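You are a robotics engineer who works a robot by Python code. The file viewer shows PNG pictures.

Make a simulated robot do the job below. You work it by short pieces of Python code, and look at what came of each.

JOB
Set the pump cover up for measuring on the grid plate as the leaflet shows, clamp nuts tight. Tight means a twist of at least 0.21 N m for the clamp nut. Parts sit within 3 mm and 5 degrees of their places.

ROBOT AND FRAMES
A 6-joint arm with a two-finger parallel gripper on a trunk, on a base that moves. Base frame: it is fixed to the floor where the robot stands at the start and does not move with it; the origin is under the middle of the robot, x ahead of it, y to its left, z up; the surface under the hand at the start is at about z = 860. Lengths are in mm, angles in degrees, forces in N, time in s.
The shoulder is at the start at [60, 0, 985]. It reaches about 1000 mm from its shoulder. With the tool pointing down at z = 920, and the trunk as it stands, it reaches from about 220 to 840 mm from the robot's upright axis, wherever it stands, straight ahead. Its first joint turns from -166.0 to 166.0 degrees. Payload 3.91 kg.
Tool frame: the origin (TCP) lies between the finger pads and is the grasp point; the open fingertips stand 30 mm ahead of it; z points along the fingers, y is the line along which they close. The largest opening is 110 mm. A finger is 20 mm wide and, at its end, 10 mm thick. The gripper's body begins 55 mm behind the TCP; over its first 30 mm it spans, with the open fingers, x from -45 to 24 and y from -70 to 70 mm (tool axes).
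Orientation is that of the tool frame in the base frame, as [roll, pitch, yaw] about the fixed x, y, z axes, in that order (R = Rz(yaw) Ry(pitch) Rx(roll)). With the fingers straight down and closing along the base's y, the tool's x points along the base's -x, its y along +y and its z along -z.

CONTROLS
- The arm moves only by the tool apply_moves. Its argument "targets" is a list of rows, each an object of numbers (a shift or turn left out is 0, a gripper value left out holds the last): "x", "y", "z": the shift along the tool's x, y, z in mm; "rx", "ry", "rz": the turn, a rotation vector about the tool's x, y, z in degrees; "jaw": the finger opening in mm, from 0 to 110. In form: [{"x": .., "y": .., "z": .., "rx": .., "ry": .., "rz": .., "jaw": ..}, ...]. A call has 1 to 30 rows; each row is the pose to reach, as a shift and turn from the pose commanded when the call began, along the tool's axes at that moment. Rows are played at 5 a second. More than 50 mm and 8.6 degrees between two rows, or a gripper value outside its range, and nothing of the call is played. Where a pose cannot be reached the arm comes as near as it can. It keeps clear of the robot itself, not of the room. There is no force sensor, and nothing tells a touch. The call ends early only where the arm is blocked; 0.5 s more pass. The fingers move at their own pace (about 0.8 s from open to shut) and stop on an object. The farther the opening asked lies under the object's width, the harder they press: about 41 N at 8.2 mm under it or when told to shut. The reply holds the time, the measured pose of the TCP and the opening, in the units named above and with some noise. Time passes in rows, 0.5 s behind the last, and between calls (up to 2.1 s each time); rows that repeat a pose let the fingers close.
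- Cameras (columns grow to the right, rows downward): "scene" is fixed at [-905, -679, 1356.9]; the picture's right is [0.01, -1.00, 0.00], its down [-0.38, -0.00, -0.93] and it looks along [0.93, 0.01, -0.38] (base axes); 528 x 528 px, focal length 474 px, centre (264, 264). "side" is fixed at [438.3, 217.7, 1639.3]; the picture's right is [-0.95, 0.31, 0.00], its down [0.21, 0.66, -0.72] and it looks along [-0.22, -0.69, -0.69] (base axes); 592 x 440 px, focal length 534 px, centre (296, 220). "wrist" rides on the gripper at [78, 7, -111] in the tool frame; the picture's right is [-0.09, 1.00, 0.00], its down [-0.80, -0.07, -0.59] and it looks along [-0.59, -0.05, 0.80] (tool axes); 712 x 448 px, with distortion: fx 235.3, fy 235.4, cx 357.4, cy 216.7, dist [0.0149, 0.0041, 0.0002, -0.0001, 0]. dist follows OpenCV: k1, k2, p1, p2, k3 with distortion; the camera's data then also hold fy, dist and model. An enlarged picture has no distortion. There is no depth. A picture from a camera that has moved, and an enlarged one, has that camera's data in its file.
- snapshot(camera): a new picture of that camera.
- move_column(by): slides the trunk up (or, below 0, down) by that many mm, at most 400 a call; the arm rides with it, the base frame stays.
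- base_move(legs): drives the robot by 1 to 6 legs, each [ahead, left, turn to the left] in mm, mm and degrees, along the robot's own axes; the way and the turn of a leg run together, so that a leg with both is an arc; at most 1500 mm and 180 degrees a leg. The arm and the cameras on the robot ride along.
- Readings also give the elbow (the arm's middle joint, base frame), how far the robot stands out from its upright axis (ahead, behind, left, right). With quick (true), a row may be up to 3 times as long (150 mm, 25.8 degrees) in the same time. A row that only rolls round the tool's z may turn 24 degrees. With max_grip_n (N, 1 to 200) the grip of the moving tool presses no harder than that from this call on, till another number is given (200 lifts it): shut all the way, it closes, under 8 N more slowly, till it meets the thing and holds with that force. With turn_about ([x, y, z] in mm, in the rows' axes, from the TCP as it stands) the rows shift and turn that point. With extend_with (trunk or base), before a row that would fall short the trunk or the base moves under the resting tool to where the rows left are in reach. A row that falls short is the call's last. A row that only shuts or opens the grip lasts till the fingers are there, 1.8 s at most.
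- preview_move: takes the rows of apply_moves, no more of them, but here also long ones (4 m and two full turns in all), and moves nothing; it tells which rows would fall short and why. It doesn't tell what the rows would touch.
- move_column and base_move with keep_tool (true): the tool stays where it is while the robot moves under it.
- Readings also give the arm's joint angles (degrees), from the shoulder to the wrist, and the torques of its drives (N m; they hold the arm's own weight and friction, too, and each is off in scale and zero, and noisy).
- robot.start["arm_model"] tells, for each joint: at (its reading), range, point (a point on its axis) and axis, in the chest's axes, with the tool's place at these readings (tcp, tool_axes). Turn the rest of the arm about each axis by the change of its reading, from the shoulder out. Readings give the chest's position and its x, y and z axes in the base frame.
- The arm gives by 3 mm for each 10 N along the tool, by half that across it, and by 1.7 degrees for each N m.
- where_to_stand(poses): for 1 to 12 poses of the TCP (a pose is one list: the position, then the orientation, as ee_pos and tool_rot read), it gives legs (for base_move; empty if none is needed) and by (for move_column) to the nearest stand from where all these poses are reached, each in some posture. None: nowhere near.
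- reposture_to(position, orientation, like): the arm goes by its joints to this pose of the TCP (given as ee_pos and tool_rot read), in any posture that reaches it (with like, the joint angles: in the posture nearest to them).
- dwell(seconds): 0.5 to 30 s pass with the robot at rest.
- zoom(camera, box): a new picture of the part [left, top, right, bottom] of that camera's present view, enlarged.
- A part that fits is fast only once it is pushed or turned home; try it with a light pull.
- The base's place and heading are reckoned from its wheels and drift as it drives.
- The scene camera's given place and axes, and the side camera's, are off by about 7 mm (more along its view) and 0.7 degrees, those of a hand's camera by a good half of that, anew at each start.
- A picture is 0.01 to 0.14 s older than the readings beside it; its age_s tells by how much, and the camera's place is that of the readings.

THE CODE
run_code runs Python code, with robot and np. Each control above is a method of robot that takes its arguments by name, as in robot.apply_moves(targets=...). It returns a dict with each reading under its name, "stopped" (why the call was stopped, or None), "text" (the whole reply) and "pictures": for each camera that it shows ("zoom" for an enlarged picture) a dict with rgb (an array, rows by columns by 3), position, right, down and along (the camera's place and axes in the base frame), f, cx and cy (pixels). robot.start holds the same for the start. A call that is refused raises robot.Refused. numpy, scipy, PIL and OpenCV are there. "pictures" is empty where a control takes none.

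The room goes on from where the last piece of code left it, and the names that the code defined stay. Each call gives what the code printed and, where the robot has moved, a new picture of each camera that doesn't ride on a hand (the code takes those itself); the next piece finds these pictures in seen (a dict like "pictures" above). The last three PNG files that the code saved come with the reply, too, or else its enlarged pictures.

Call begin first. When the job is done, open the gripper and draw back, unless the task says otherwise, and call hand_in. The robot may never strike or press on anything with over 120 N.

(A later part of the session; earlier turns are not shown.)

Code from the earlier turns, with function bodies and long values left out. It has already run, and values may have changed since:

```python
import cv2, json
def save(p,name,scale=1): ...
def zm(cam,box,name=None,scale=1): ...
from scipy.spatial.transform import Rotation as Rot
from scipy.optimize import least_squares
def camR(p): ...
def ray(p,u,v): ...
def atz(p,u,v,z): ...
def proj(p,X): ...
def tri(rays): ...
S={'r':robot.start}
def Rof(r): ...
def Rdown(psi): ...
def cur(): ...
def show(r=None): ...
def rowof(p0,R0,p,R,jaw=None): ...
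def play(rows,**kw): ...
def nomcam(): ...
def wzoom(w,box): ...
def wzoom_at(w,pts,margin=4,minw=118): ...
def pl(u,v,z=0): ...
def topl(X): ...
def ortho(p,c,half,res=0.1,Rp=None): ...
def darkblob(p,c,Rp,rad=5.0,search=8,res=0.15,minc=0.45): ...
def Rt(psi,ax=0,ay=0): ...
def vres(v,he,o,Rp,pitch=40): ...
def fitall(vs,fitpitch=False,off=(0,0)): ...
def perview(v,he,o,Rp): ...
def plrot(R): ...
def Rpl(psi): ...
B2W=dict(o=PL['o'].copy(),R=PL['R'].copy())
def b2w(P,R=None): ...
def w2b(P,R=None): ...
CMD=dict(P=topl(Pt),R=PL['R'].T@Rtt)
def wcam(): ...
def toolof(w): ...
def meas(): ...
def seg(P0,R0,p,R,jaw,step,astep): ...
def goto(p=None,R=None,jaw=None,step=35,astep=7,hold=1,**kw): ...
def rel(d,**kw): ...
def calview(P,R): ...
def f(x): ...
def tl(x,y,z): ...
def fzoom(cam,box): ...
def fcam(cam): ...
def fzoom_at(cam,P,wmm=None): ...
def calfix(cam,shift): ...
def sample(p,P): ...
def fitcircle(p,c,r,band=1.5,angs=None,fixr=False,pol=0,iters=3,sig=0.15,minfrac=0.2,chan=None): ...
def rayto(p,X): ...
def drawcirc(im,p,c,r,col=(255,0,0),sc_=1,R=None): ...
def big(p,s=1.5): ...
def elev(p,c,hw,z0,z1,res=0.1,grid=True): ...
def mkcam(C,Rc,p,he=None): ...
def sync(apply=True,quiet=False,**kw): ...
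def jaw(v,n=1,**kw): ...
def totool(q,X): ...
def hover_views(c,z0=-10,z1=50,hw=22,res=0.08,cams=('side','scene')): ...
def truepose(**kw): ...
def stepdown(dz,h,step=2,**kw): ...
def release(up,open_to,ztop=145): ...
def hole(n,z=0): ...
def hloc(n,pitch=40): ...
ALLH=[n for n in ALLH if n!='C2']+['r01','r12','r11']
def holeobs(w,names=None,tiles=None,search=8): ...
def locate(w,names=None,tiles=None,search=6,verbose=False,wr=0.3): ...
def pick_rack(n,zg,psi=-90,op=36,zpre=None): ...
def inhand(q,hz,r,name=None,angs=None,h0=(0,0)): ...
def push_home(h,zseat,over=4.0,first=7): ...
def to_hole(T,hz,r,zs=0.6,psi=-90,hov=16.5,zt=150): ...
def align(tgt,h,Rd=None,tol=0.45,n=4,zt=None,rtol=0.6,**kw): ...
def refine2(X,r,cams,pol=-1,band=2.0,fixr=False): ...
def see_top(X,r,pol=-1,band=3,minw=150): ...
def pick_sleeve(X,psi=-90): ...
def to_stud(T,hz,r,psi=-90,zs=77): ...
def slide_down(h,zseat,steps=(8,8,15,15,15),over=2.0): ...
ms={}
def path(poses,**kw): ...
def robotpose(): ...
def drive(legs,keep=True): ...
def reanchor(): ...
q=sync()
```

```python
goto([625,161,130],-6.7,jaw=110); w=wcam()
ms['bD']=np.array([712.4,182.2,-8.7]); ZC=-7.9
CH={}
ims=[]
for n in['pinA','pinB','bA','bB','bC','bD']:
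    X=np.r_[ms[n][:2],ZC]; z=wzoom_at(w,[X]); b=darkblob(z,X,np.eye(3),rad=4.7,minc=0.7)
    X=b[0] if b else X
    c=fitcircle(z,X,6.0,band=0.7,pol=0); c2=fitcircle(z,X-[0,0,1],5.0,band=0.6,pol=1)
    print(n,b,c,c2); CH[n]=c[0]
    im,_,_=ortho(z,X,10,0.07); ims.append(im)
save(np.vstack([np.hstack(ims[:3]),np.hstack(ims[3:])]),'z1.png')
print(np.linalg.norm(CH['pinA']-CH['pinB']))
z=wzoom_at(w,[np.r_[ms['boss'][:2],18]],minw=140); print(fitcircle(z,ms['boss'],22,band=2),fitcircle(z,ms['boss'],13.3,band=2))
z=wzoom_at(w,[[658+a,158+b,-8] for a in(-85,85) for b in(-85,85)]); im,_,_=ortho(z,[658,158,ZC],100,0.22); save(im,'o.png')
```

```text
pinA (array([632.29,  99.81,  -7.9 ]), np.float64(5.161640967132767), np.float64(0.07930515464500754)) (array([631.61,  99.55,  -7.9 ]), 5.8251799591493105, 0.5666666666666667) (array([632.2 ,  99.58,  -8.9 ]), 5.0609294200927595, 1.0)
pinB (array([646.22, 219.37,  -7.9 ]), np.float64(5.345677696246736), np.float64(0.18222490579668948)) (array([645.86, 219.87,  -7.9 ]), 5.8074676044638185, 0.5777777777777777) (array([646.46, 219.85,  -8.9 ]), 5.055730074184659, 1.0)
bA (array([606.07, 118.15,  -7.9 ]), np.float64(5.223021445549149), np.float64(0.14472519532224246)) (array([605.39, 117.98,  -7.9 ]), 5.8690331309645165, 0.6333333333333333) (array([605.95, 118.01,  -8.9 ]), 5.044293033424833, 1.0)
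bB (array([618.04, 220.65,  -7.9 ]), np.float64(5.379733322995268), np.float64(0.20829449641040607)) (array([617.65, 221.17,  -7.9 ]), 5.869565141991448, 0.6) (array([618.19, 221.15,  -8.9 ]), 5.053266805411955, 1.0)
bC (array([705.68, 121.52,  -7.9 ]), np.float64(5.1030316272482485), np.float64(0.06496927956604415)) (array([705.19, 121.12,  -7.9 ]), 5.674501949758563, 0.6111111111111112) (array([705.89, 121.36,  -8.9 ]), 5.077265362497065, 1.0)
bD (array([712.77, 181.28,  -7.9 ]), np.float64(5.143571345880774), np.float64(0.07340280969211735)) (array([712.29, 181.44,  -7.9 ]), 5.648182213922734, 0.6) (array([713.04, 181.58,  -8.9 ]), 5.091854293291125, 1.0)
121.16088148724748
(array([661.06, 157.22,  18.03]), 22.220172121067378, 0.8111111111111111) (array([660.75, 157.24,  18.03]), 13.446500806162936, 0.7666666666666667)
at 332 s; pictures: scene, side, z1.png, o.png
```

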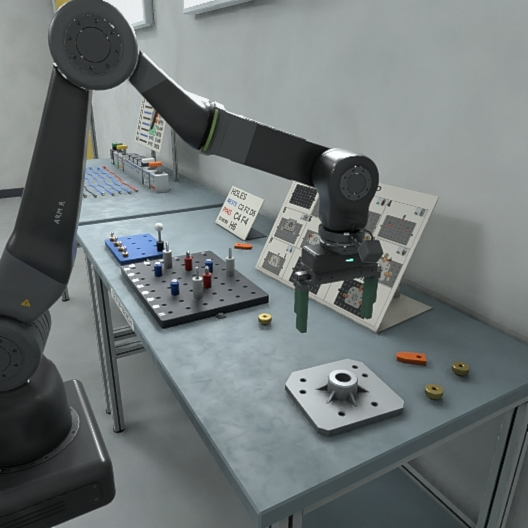

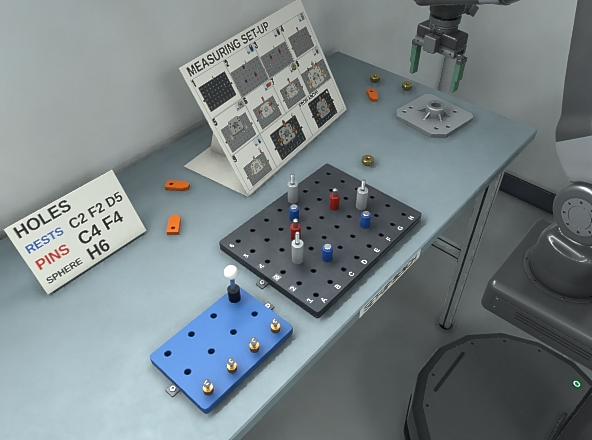

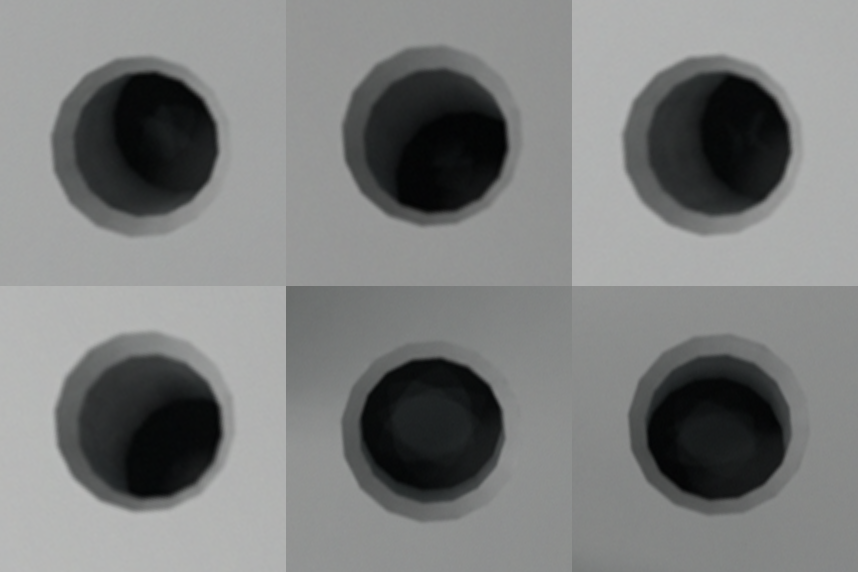

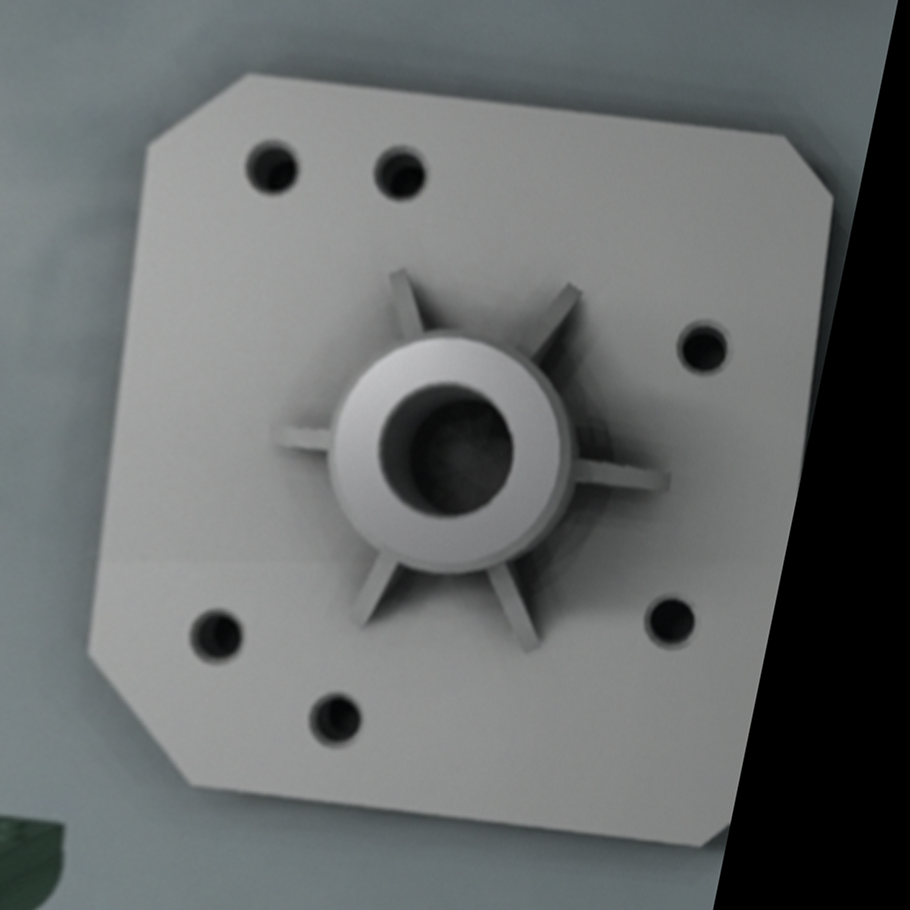

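```python
bore={'pinA':[632.2,99.58],'pinB':[646.46,219.85],'bA':[605.95,118.01],'bB':[618.19,221.15],'bC':[705.89,121.36],'bD':[713.04,181.58]}
bore={k:np.array(v) for k,v in bore.items()}
mid=(bore['pinA']+bore['pinB'])/2; ex=bore['pinB']-bore['pinA']; sc_=120/np.linalg.norm(ex); ex/=np.linalg.norm(ex); ey=np.array([-ex[1],ex[0]])
COV={k:np.array([(v-mid)@ex*sc_,(v-mid)@ey*sc_,0]) for k,v in bore.items()}; print(COV, np.degrees(np.arctan2(ex[1],ex[0])))
print('boss',(np.array([661.06,157.22])-mid)@ex,(np.array([661.06,157.22])-mid)@ey)
def fitcover(w,O,Rc,names=None,prior=(0.01,0.01,0.01,0.05,0.05,0.01),band=2.5):
    """pose of the cover (origin: between the pin holes, at bore-edge level) from its holes"""
    obs=[]
    for n in names or COV:
        X=O+Rc@COV[n]; u,v=proj(w,X)[0]
        if not(10<u<700 and 6<v<240): continue
        z=wzoom_at(w,[X]); b=darkblob(z,X,np.eye(3),rad=4.9,search=6,minc=0.75)
        if b is None: print('   ',n,'not seen'); continue
        c=fitcircle(z,b[0],5.03,band=0.7,pol=1)
        if c is None or c[2]<0.7: print('   ',n,'poor',c); continue
        obs.append((n,rayto(z,c[0]),c[1]))
    def f(x):
        R=Rot.from_rotvec(x[3:],degrees=True).as_matrix()@Rc; out=[]
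        for n,(o,d),r in obs:
            X=O+x[:3]+R@COV[n]; out+=list(np.cross(X-o,d))
        return np.r_[out,x*np.array(prior)]
    s=least_squares(f,np.zeros(6)); print('   cover fit',[(o[0],round(o[2],2)) for o in obs],s.x,'rms %.3f'%np.sqrt(np.mean(s.fun[:-6]**2)))
    return O+s.x[:3],Rot.from_rotvec(s.x[3:],degrees=True).as_matrix()@Rc
Rc=Rot.from_euler('z',np.arctan2(ex[1],ex[0])).as_matrix(); O=np.r_[mid,-8.0]
O,Rc=fitcover(w,O,Rc); print(O)
BOSS=np.array([0,-22.0,0])
g=O+Rc@BOSS; psi_c=np.degrees(np.arctan2(Rc[1,0],Rc[0,0]))-90; print(g,psi_c)
goto([g[0],g[1],75],psi_c,jaw=70,step=20)
w=wcam(); O,Rc=fitcover(w,O,Rc); print(O)
z=wzoom_at(w,[np.r_[g[:2],O[2]+27]],minw=160); c=fitcircle(z,np.r_[g[:2],O[2]+27],22,band=2); print(c,Rc.T@(c[0]-O)); save(w,'w.png',1.5)
```

```text
{'pinA': array([-60.,  -0.,   0.]), 'pinB': array([60., -0.,  0.]), 'bA': array([-44.93,  27.98,   0.  ]), 'bB': array([57.98, 27.97,  0.  ]), 'bC': array([-29.97, -69.96,   0.  ]), 'bD': array([ 30.11, -69.97,   0.  ])} 83.23820452340405
boss 0.0808847619270076 -21.87261718805694
   cover fit [('pinA', 5.04), ('pinB', 5.04), ('bA', 5.03), ('bB', 5.03), ('bC', 5.06), ('bD', 5.07)] [ 0.58 -0.18  1.46  0.08 -0.03 -0.01] rms 0.019
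[639.91 159.54  -6.54]
[661.76 156.94  -6.53] -6.774955502186728
    pinA not seen
    pinB not seen
    bA not seen
    bB not seen
   cover fit [('bC', 5.01), ('bD', 5.01)] [-0.89 -0.03 -1.17 -0.    0.06 -0.07] rms 0.000
[639.02 159.51  -7.71]
(array([660.55, 157.01,  19.29]), 22.03264119582718, 1.0) [  0.12 -21.65  27.01]
at 334 s; pictures: scene, side, w.png
```

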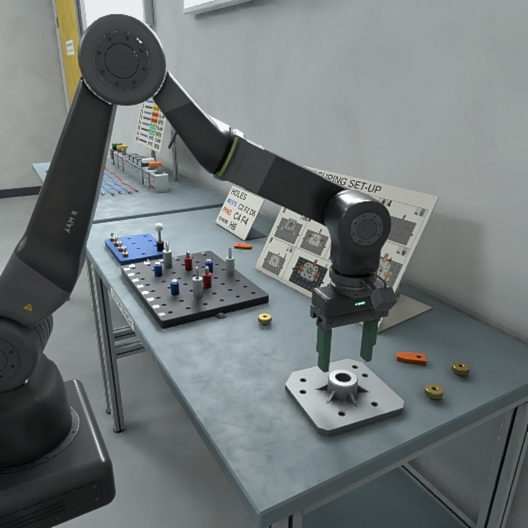

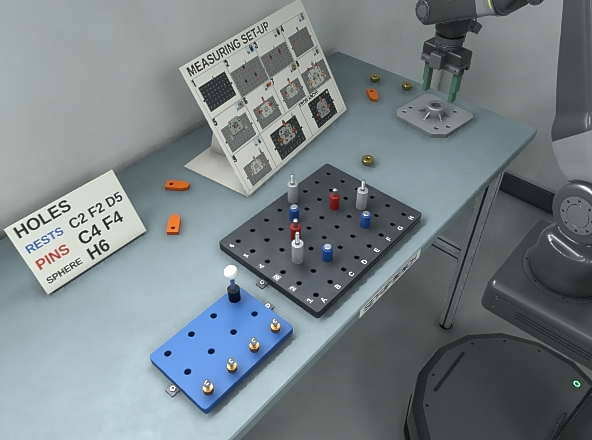

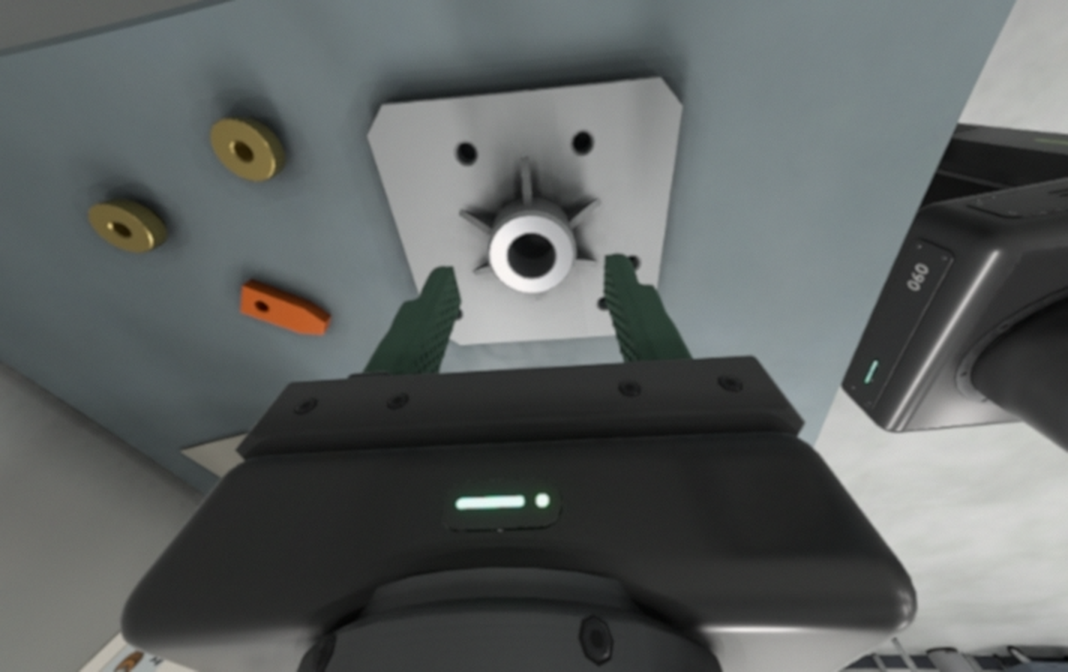

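```python
for k,v in dict(pinA=(-60,0),pinB=(60,0),bA=(-45,28),bB=(58,28),bC=(-30,-70),bD=(30,-70)).items(): COV[k]=np.array([*v,0.])
g=O+Rc@BOSS
goto([g[0],g[1],40],psi_c,step=12)
w=wcam(); O,Rc=fitcover(w,O,Rc,['bC','bD']); g=O+Rc@BOSS; print(g)
goto([g[0],g[1],O[2]+35.5],psi_c,step=6)
jaw(0,max_grip_n=200); jaw(0); show()
w=wcam(); O,Rc=fitcover(w,O,Rc); 
hO=CMD['R'].T@(O-CMD['P']); hR=CMD['R'].T@Rc; print('in hand',hO)
rel([0,0,8],step=2,hold=0); rel([0,0,22],step=6,hold=2); show()
w=wcam(); O,Rc=fitcover(w,CMD['P']+CMD['R']@hO,CMD['R']@hR); print('in hand',CMD['R'].T@(O-CMD['P']))
save(w,'w.png',1.5)
save(fzoom_at('scene',g+[0,0,30],240),'z1.png',1.5)
```

```text
cover fit [('bC', 5.07), ('bD', 5.08)] [ 0.36  0.06  0.92  0.   -0.05 -0.05] rms 0.000
[661.23 156.93  -6.79]
t 341.8 pos [-259.3, -800.2, 907.5] rot [-180.0, 0.2, -156.7] open 48.3 q [19.6, 39.4, 0.0, 83.1, 0.0, 57.5, -102.6] tq [1.35, -19.52, -1.43, -11.74, -1.12, -0.41, 0.02] stop None
    pinB not seen
    bA not seen
    bB not seen
   cover fit [('pinA', 5.02), ('bC', 5.04), ('bD', 5.04)] [ 0.92 -0.15 -0.39 -0.05 -0.16  0.06] rms 0.002
in hand [-21.07  -0.01  35.89]
t 344.7 pos [-261.1, -799.0, 934.6] rot [179.9, 0.1, -156.8] open 48.3 q [19.7, 37.0, 0.0, 81.7, 0.0, 61.3, -102.7] tq [0.08, -21.97, -0.16, -13.56, -1.44, -0.09, -0.11] stop None
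    pinB not seen
    bA not seen
    bB not seen
   cover fit [('pinA', 5.05), ('bC', 5.05), ('bD', 5.05)] [ 0.   -0.   -0.03 -0.01 -0.02  0.01] rms 0.000
in hand [-21.07  -0.    35.92]
at 346 s; pictures: scene, side, w.png, z1.png
```

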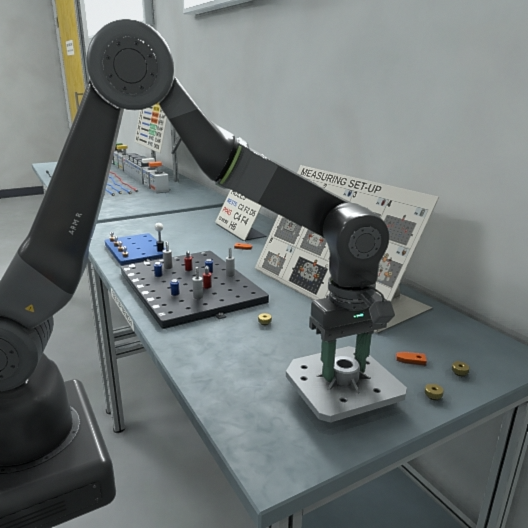

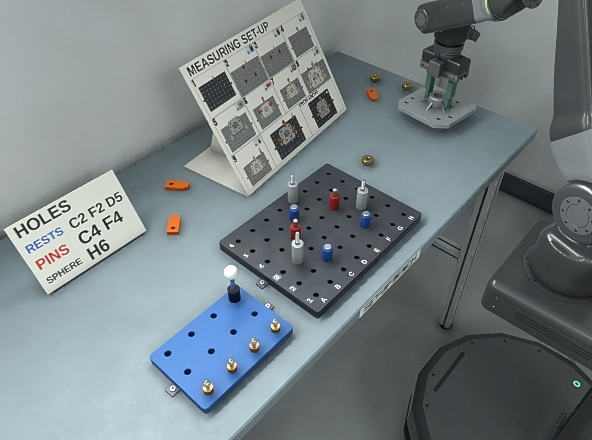

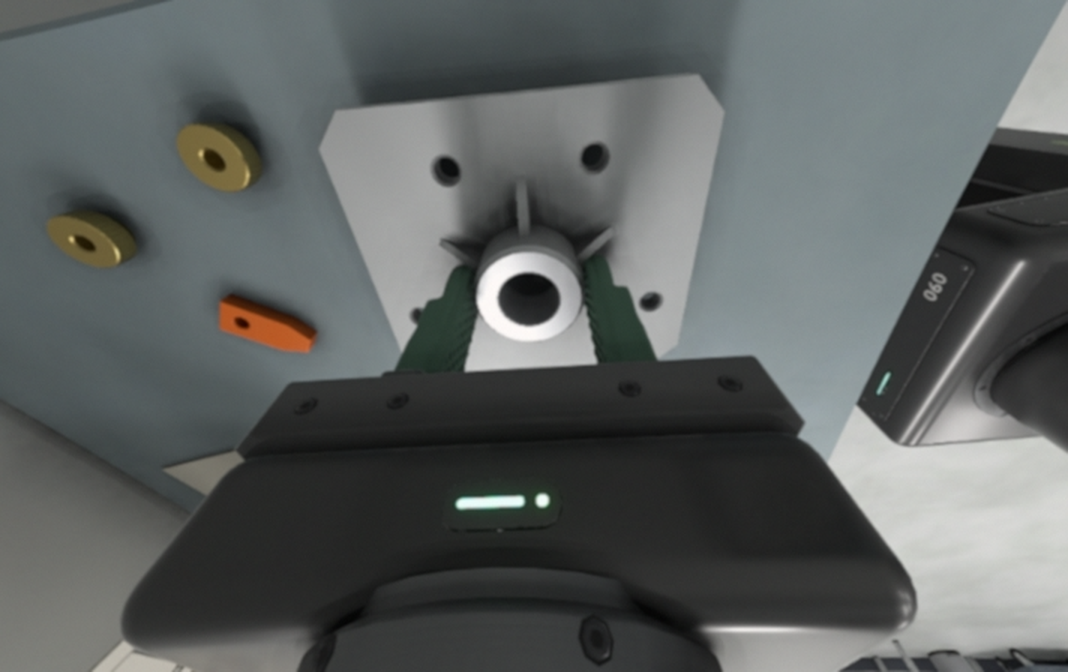

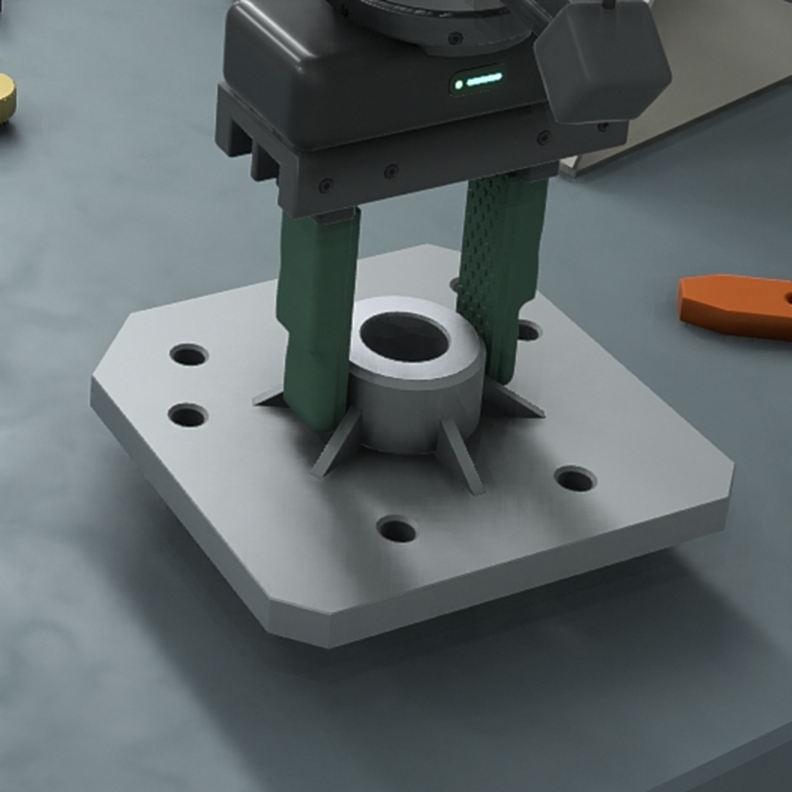

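```python
hO=CMD['R'].T@(O-CMD['P']); hR=CMD['R'].T@Rc
goto([*CMD['P'][:2],160],step=20,hold=0)
goto([420,98,160],-90,step=20,astep=5,hold=0); sync()
Rd=hR.T  # tool orientation that puts the cover square on the plate
print(plrot(Rd))
Pt=np.array([140,120,0])-Rd@hO; print(Pt)
goto([Pt[0],Pt[1],160],Rd,step=20); q=sync()
O,Rc=fitcover(q,CMD['P']+CMD['R']@hO,CMD['R']@hR,['pinA','bC','bD']); print(O)
goto([Pt[0],Pt[1],125],Rd,step=10); q=sync()
goto([Pt[0],Pt[1],105],Rd,step=6)
q=align([140,120],hO,Rd,rtol=0.25)
P,R=toolof(q); O,Rc=fitcover(q,P+R@hO,R@hR,['pinA','bC','bD']); print(O,Rot.from_matrix(Rc).as_rotvec(degrees=True),O+Rc@COV['pinA'],O+Rc@COV['pinB'])
save(q,'w.png',1.5)
save(fzoom_at('scene',[140,100,50],260),'z1.png',1.7)
save(fzoom_at('side',[140,100,50],300),'z2.png',1.7)
```

```text
sync n 24 rms 0.177 true-cmd [-0.67  0.56 -2.55] [-0.15  0.05 -0.14]
[-89.95  -0.04   0.2 ]
[140.04  98.81  35.85]
sync n 13 rms 0.103 true-cmd [-0.74  0.59 -0.33] [0.1  0.11 0.33]
    pinA not seen
   cover fit [('bC', 5.06), ('bD', 5.06)] [ 0.    0.   -0.04  0.    0.    0.01] rms 0.000
[139.07 120.66 123.82]
sync n 12 rms 0.080 true-cmd [ 0.56 -0.74  0.22] [ 0.28  0.02 -0.21]
  align err [0.14 0.86 0.  ] [ 0.27 -0.23  0.22] n 14 z 69.0
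  align err [-0.47 -0.05  0.  ] [-0.04  0.04 -0.31] n 13 z 68.87
  align err [ 0.03 -0.61  0.  ] [0.01 0.09 0.19] n 13 z 68.94
  align err [0.57 0.67 0.  ] [0.04 0.13 0.19] n 13 z 69.07
  align err [0.48 0.65 0.  ] [0.01 0.12 0.19] n 13 z 69.07
    pinA not seen
   cover fit [('bC', 5.05), ('bD', 5.06)] [ 0.01 -0.   -0.03  0.    0.    0.01] rms 0.000
[139.53 119.34  69.04] [-0.01 -0.12 -0.19] [ 79.53 119.54  68.91] [199.53 119.15  69.16]
at 367 s; pictures: scene, side, w.png, z1.png, z2.png
```

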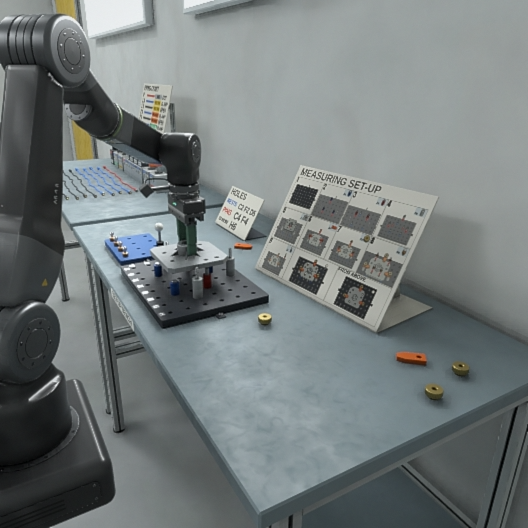

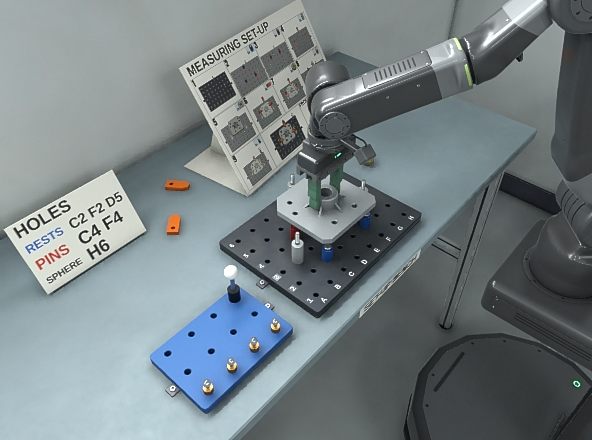

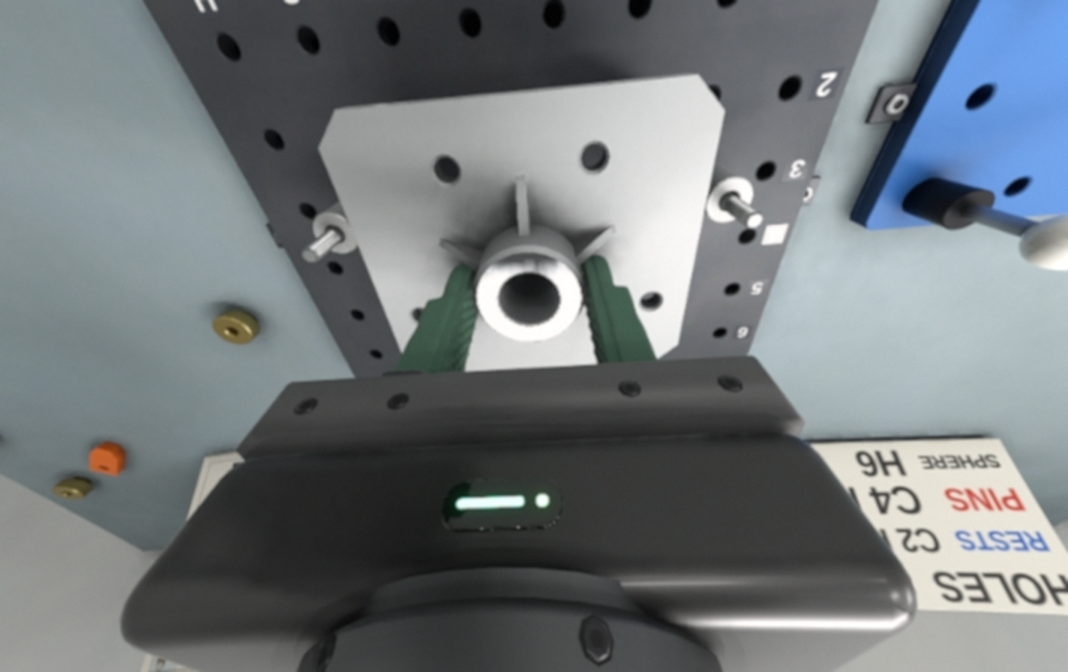

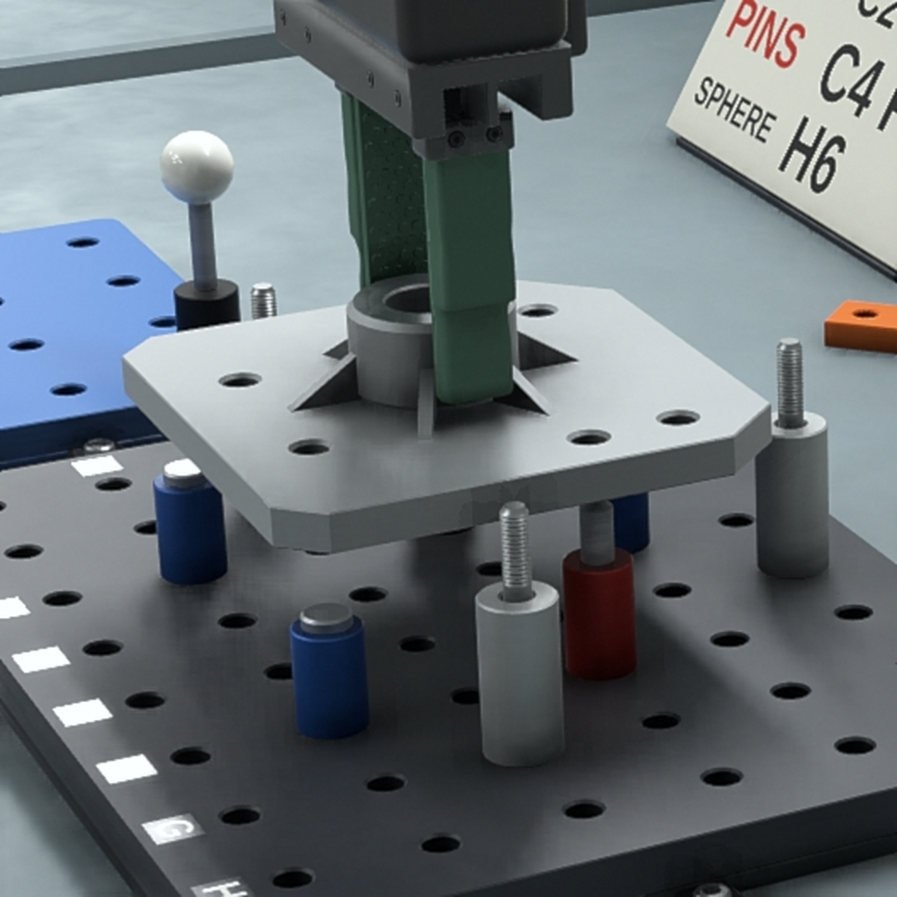

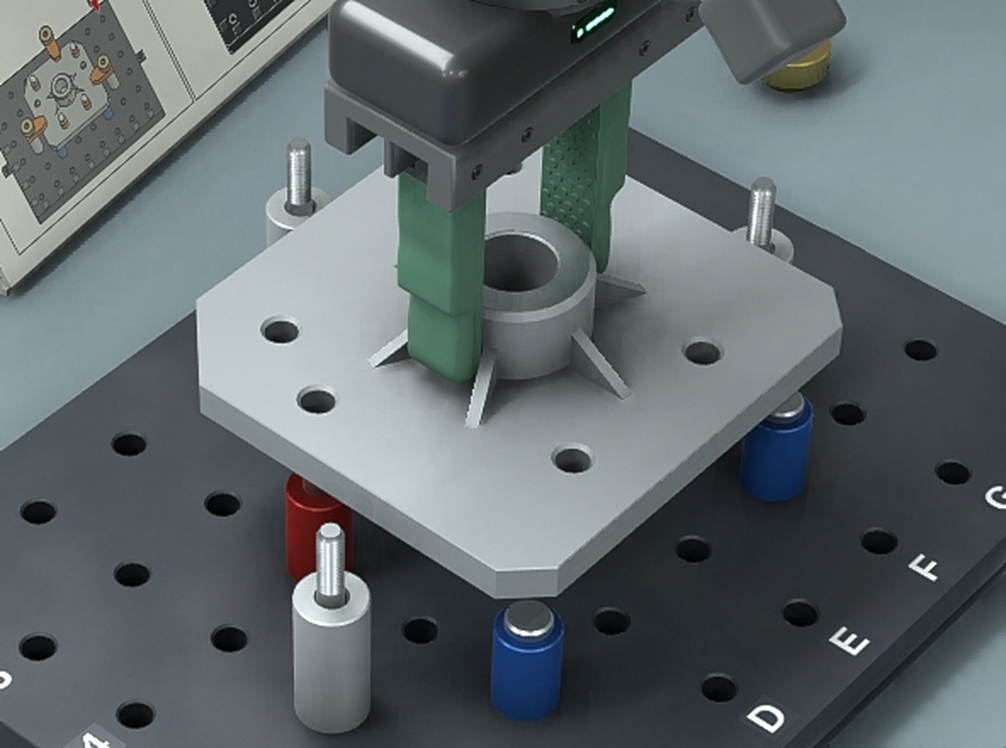

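```python
rel([0.3,0.4,0])
for s_ in(5,4,4,4,4):
    q,d=stepdown(s_,hO,step=1.5)
    if d[2]>2: print('blocked'); break
else:
    q,d=stepdown(3,hO,step=1.5); q,d=stepdown(2,hO,step=1)
P,R=toolof(q); O,Rc=fitcover(q,P+R@hO,R@hR,['bC','bD']); print(O,Rot.from_matrix(Rc).as_rotvec(degrees=True))
save(fzoom_at('scene',[140,100,50],260),'z1.png',1.7)
save(fzoom_at('side',[140,100,50],300),'z2.png',1.7)
```

```text
down: held pt [140.58 120.47  64.17] true-cmd [0.46 0.29 0.14] tq -20.81 -15.52 n 13
  down: held pt [139.97 120.65  59.75] true-cmd [-0.17  0.52 -0.24] tq -20.58 -15.21 n 13
  down: held pt [139.81 120.35  56.98] true-cmd [-0.41  0.13  0.93] tq -19.64 -14.57 n 12
  down: held pt [139.82 120.85  52.21] true-cmd [-0.33  0.7   0.2 ] tq -21.25 -14.9 n 13
  down: held pt [140.21 120.12  47.83] true-cmd [ 0.06 -0.07 -0.2 ] tq -20.19 -14.0 n 12
  down: held pt [140.25 120.14  45.49] true-cmd [ 0.17 -0.04  0.48] tq -19.86 -15.15 n 12
  down: held pt [140.15 120.21  45.15] true-cmd [0.13 0.08 2.16] tq -18.23 -12.44 n 12
   cover fit [('bC', 5.05), ('bD', 5.05)] [ 0.02 -0.01  0.04 -0.   -0.   -0.  ] rms 0.000
[140.17 120.19  45.19] [-0.12  0.05 -0.18]
at 382 s; pictures: scene, side, z1.png, z2.png
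```

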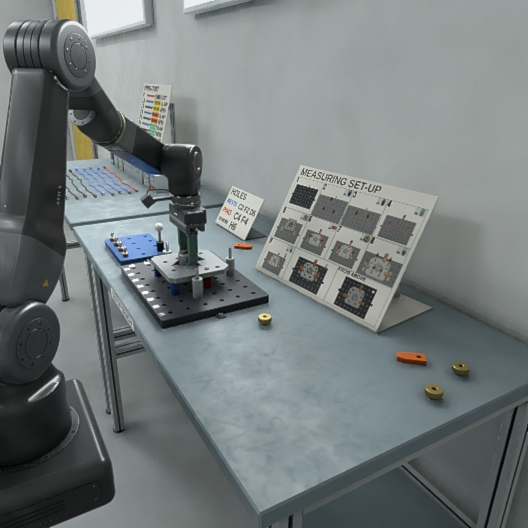

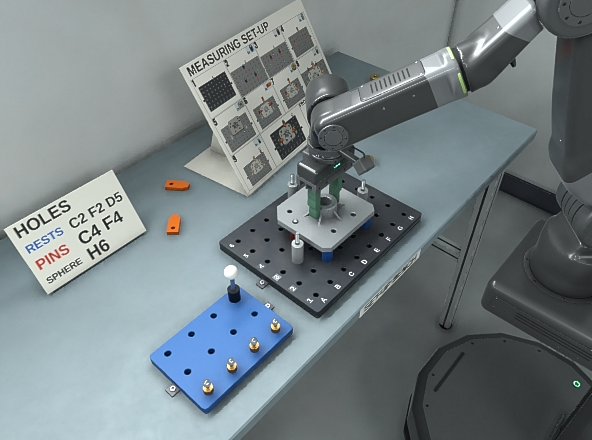

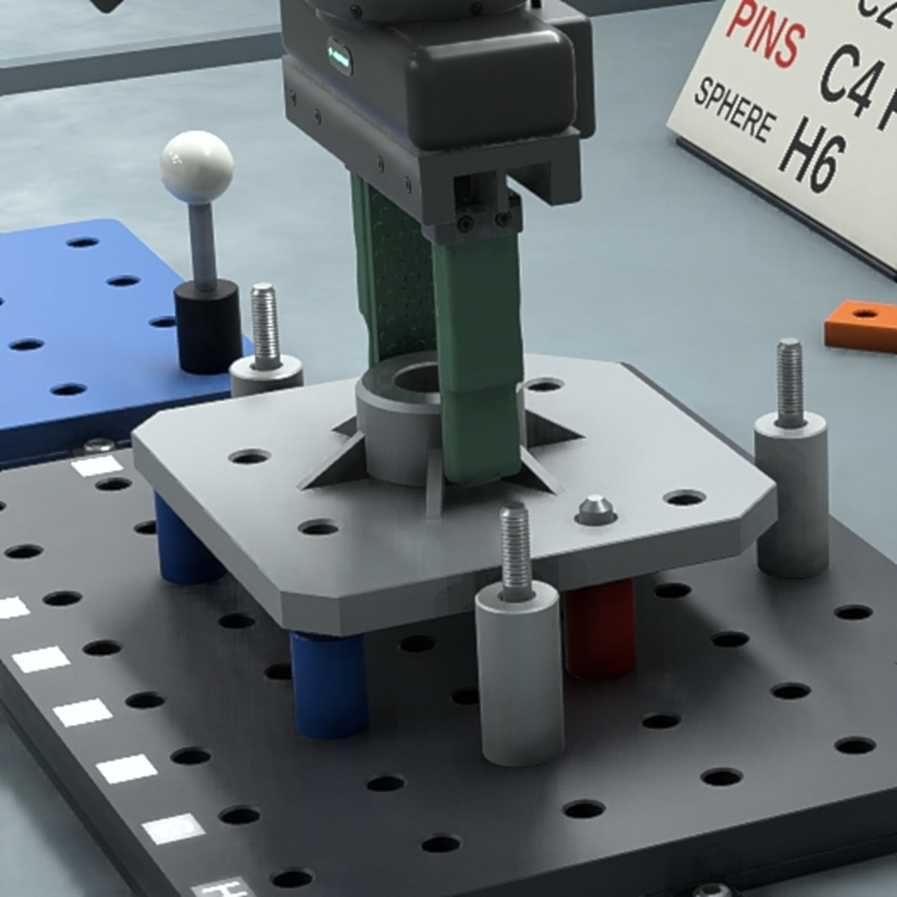

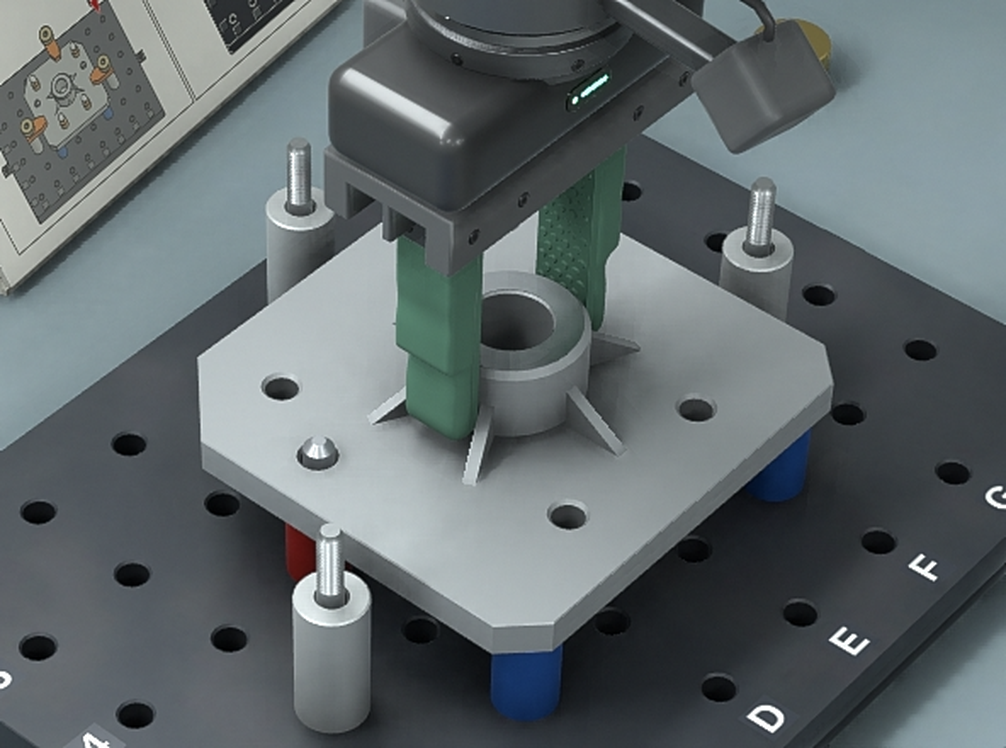

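```python
jaw(66); jaw(66); rel([0,0,30],step=12,hold=0); goto([140,99,175],-90,jaw=100)
ALLH=[n for n in ALLH if not(n[0] in 'CDEF' and n[1] in '2345')]
q=sync(); O,Rc=fitcover(q,np.array([140,120,45.3]),np.eye(3),['bA','bB','bC','bD']); print(O,Rot.from_matrix(Rc).as_rotvec(degrees=True))
save(q,'w.png',1.5)
z=zm('scene',[325,240,413,328])
src=np.array([(145,746),(451,901),(265,483),(532,602),(477,846),(553,679),(169,692),(316,832),(395,541),(217,587)])/2
dst=np.array([(0,0),(280,0),(0,200),(240,200),(280,40),(280,160),(0,40),(160,0),(120,200),(0,120)],float)
D=np.c_[(dst[:,0]+40)*3,(240-dst[:,1])*3]
H,_=cv2.findHomography(src,D); print(np.abs(cv2.perspectiveTransform(src[None],H)[0]-D).max())
im=cv2.warpPerspective(z['rgb'],H,(1080,840),flags=cv2.INTER_CUBIC)
for (a,b) in[((0,80),(280,80)),((160,230),(160,130))]:
    cv2.line(im,(int((a[0]+40)*3),int((240-a[1])*3)),(int((b[0]+40)*3),int((240-b[1])*3)),(0,255,0),1)
for n in COV:
    p=COV[n]+[140,120,0]; cv2.circle(im,(int((p[0]+40)*3),int((240-p[1])*3)),3,(255,0,0),-1)
save(im,'o.png')
```

```text
sync n 20 rms 0.098 true-cmd [ 1.73 -0.41  2.59] [ 0.03 -0.07 -0.16]
    bA poor (array([ 94.87, 148.09,  45.3 ]), 5.290245864292246, 0.6444444444444445)
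   cover fit [('bB', 5.22), ('bC', 5.02), ('bD', 5.02)] [-0.11  0.23  0.22 -0.06  0.65 -0.09] rms 0.008
[139.89 120.23  45.52] [-0.06  0.65 -0.09]
1.5204813732601679
at 387 s; pictures: scene, side, w.png, o.png
```

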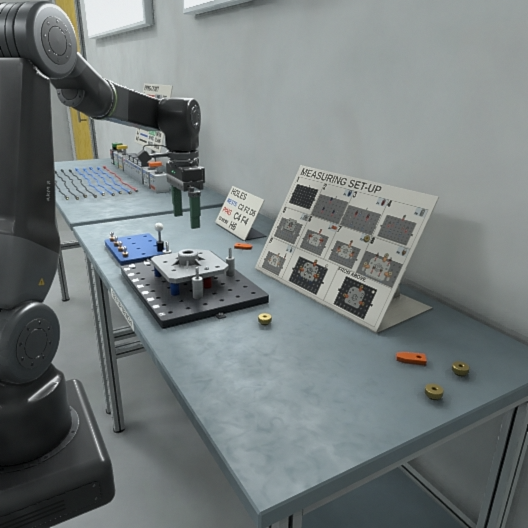

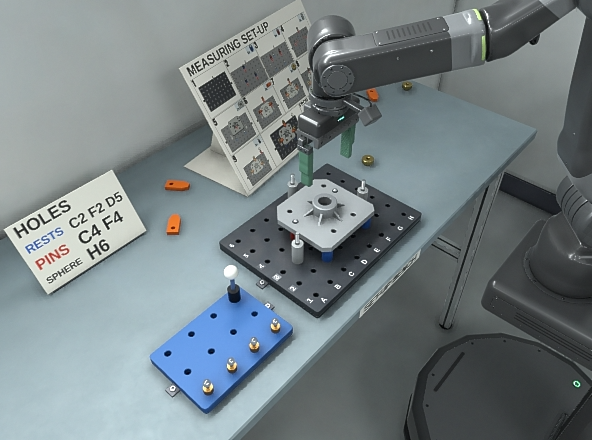

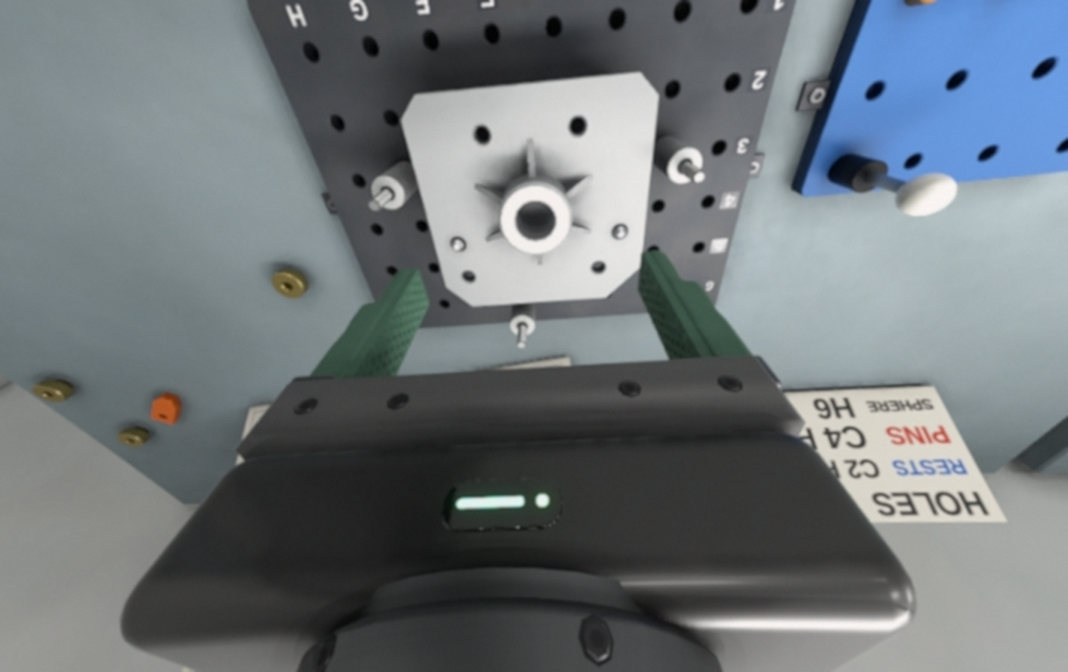

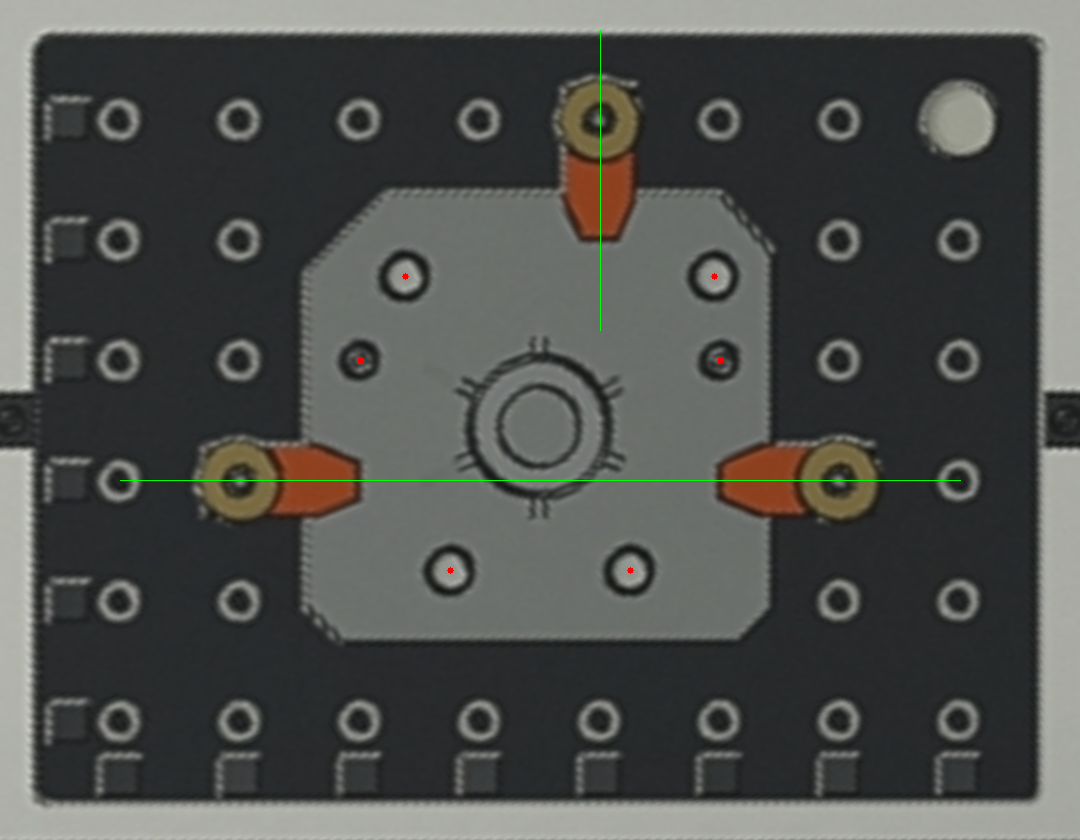

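```python
goto([400,150,190],-90,jaw=50); sync()
goto([620,300,120],-105,jaw=50); w=wcam(); show()
z=wzoom_at(w,[[635+a,330+b,-10] for a in(-40,40) for b in(-40,40)]); im,_,_=ortho(z,[635,330,-9.7],50,0.125); save(im,'o.png'); save(w,'w.png',1.5)
im2,_,_=ortho(fzoom_at('scene',[635,330,-10]),[635,330,-9.7],50,0.125); save(np.hstack([im,im2]),'o.png')
```

```text
sync n 12 rms 0.067 true-cmd [-0.08  2.42  0.15] [-0.1   0.05  0.31]
t 392.5 pos [-154.5, -902.1, 999.7] rot [179.6, -0.2, 105.0] open 50.0 q [12.0, 47.0, 0.0, 52.4, 0.2, 80.5, 3.3] tq [0.96, -21.55, -0.23, -13.01, -1.11, 0.1, -0.09] stop None
at 393 s; pictures: scene, side, w.png, o.png
```

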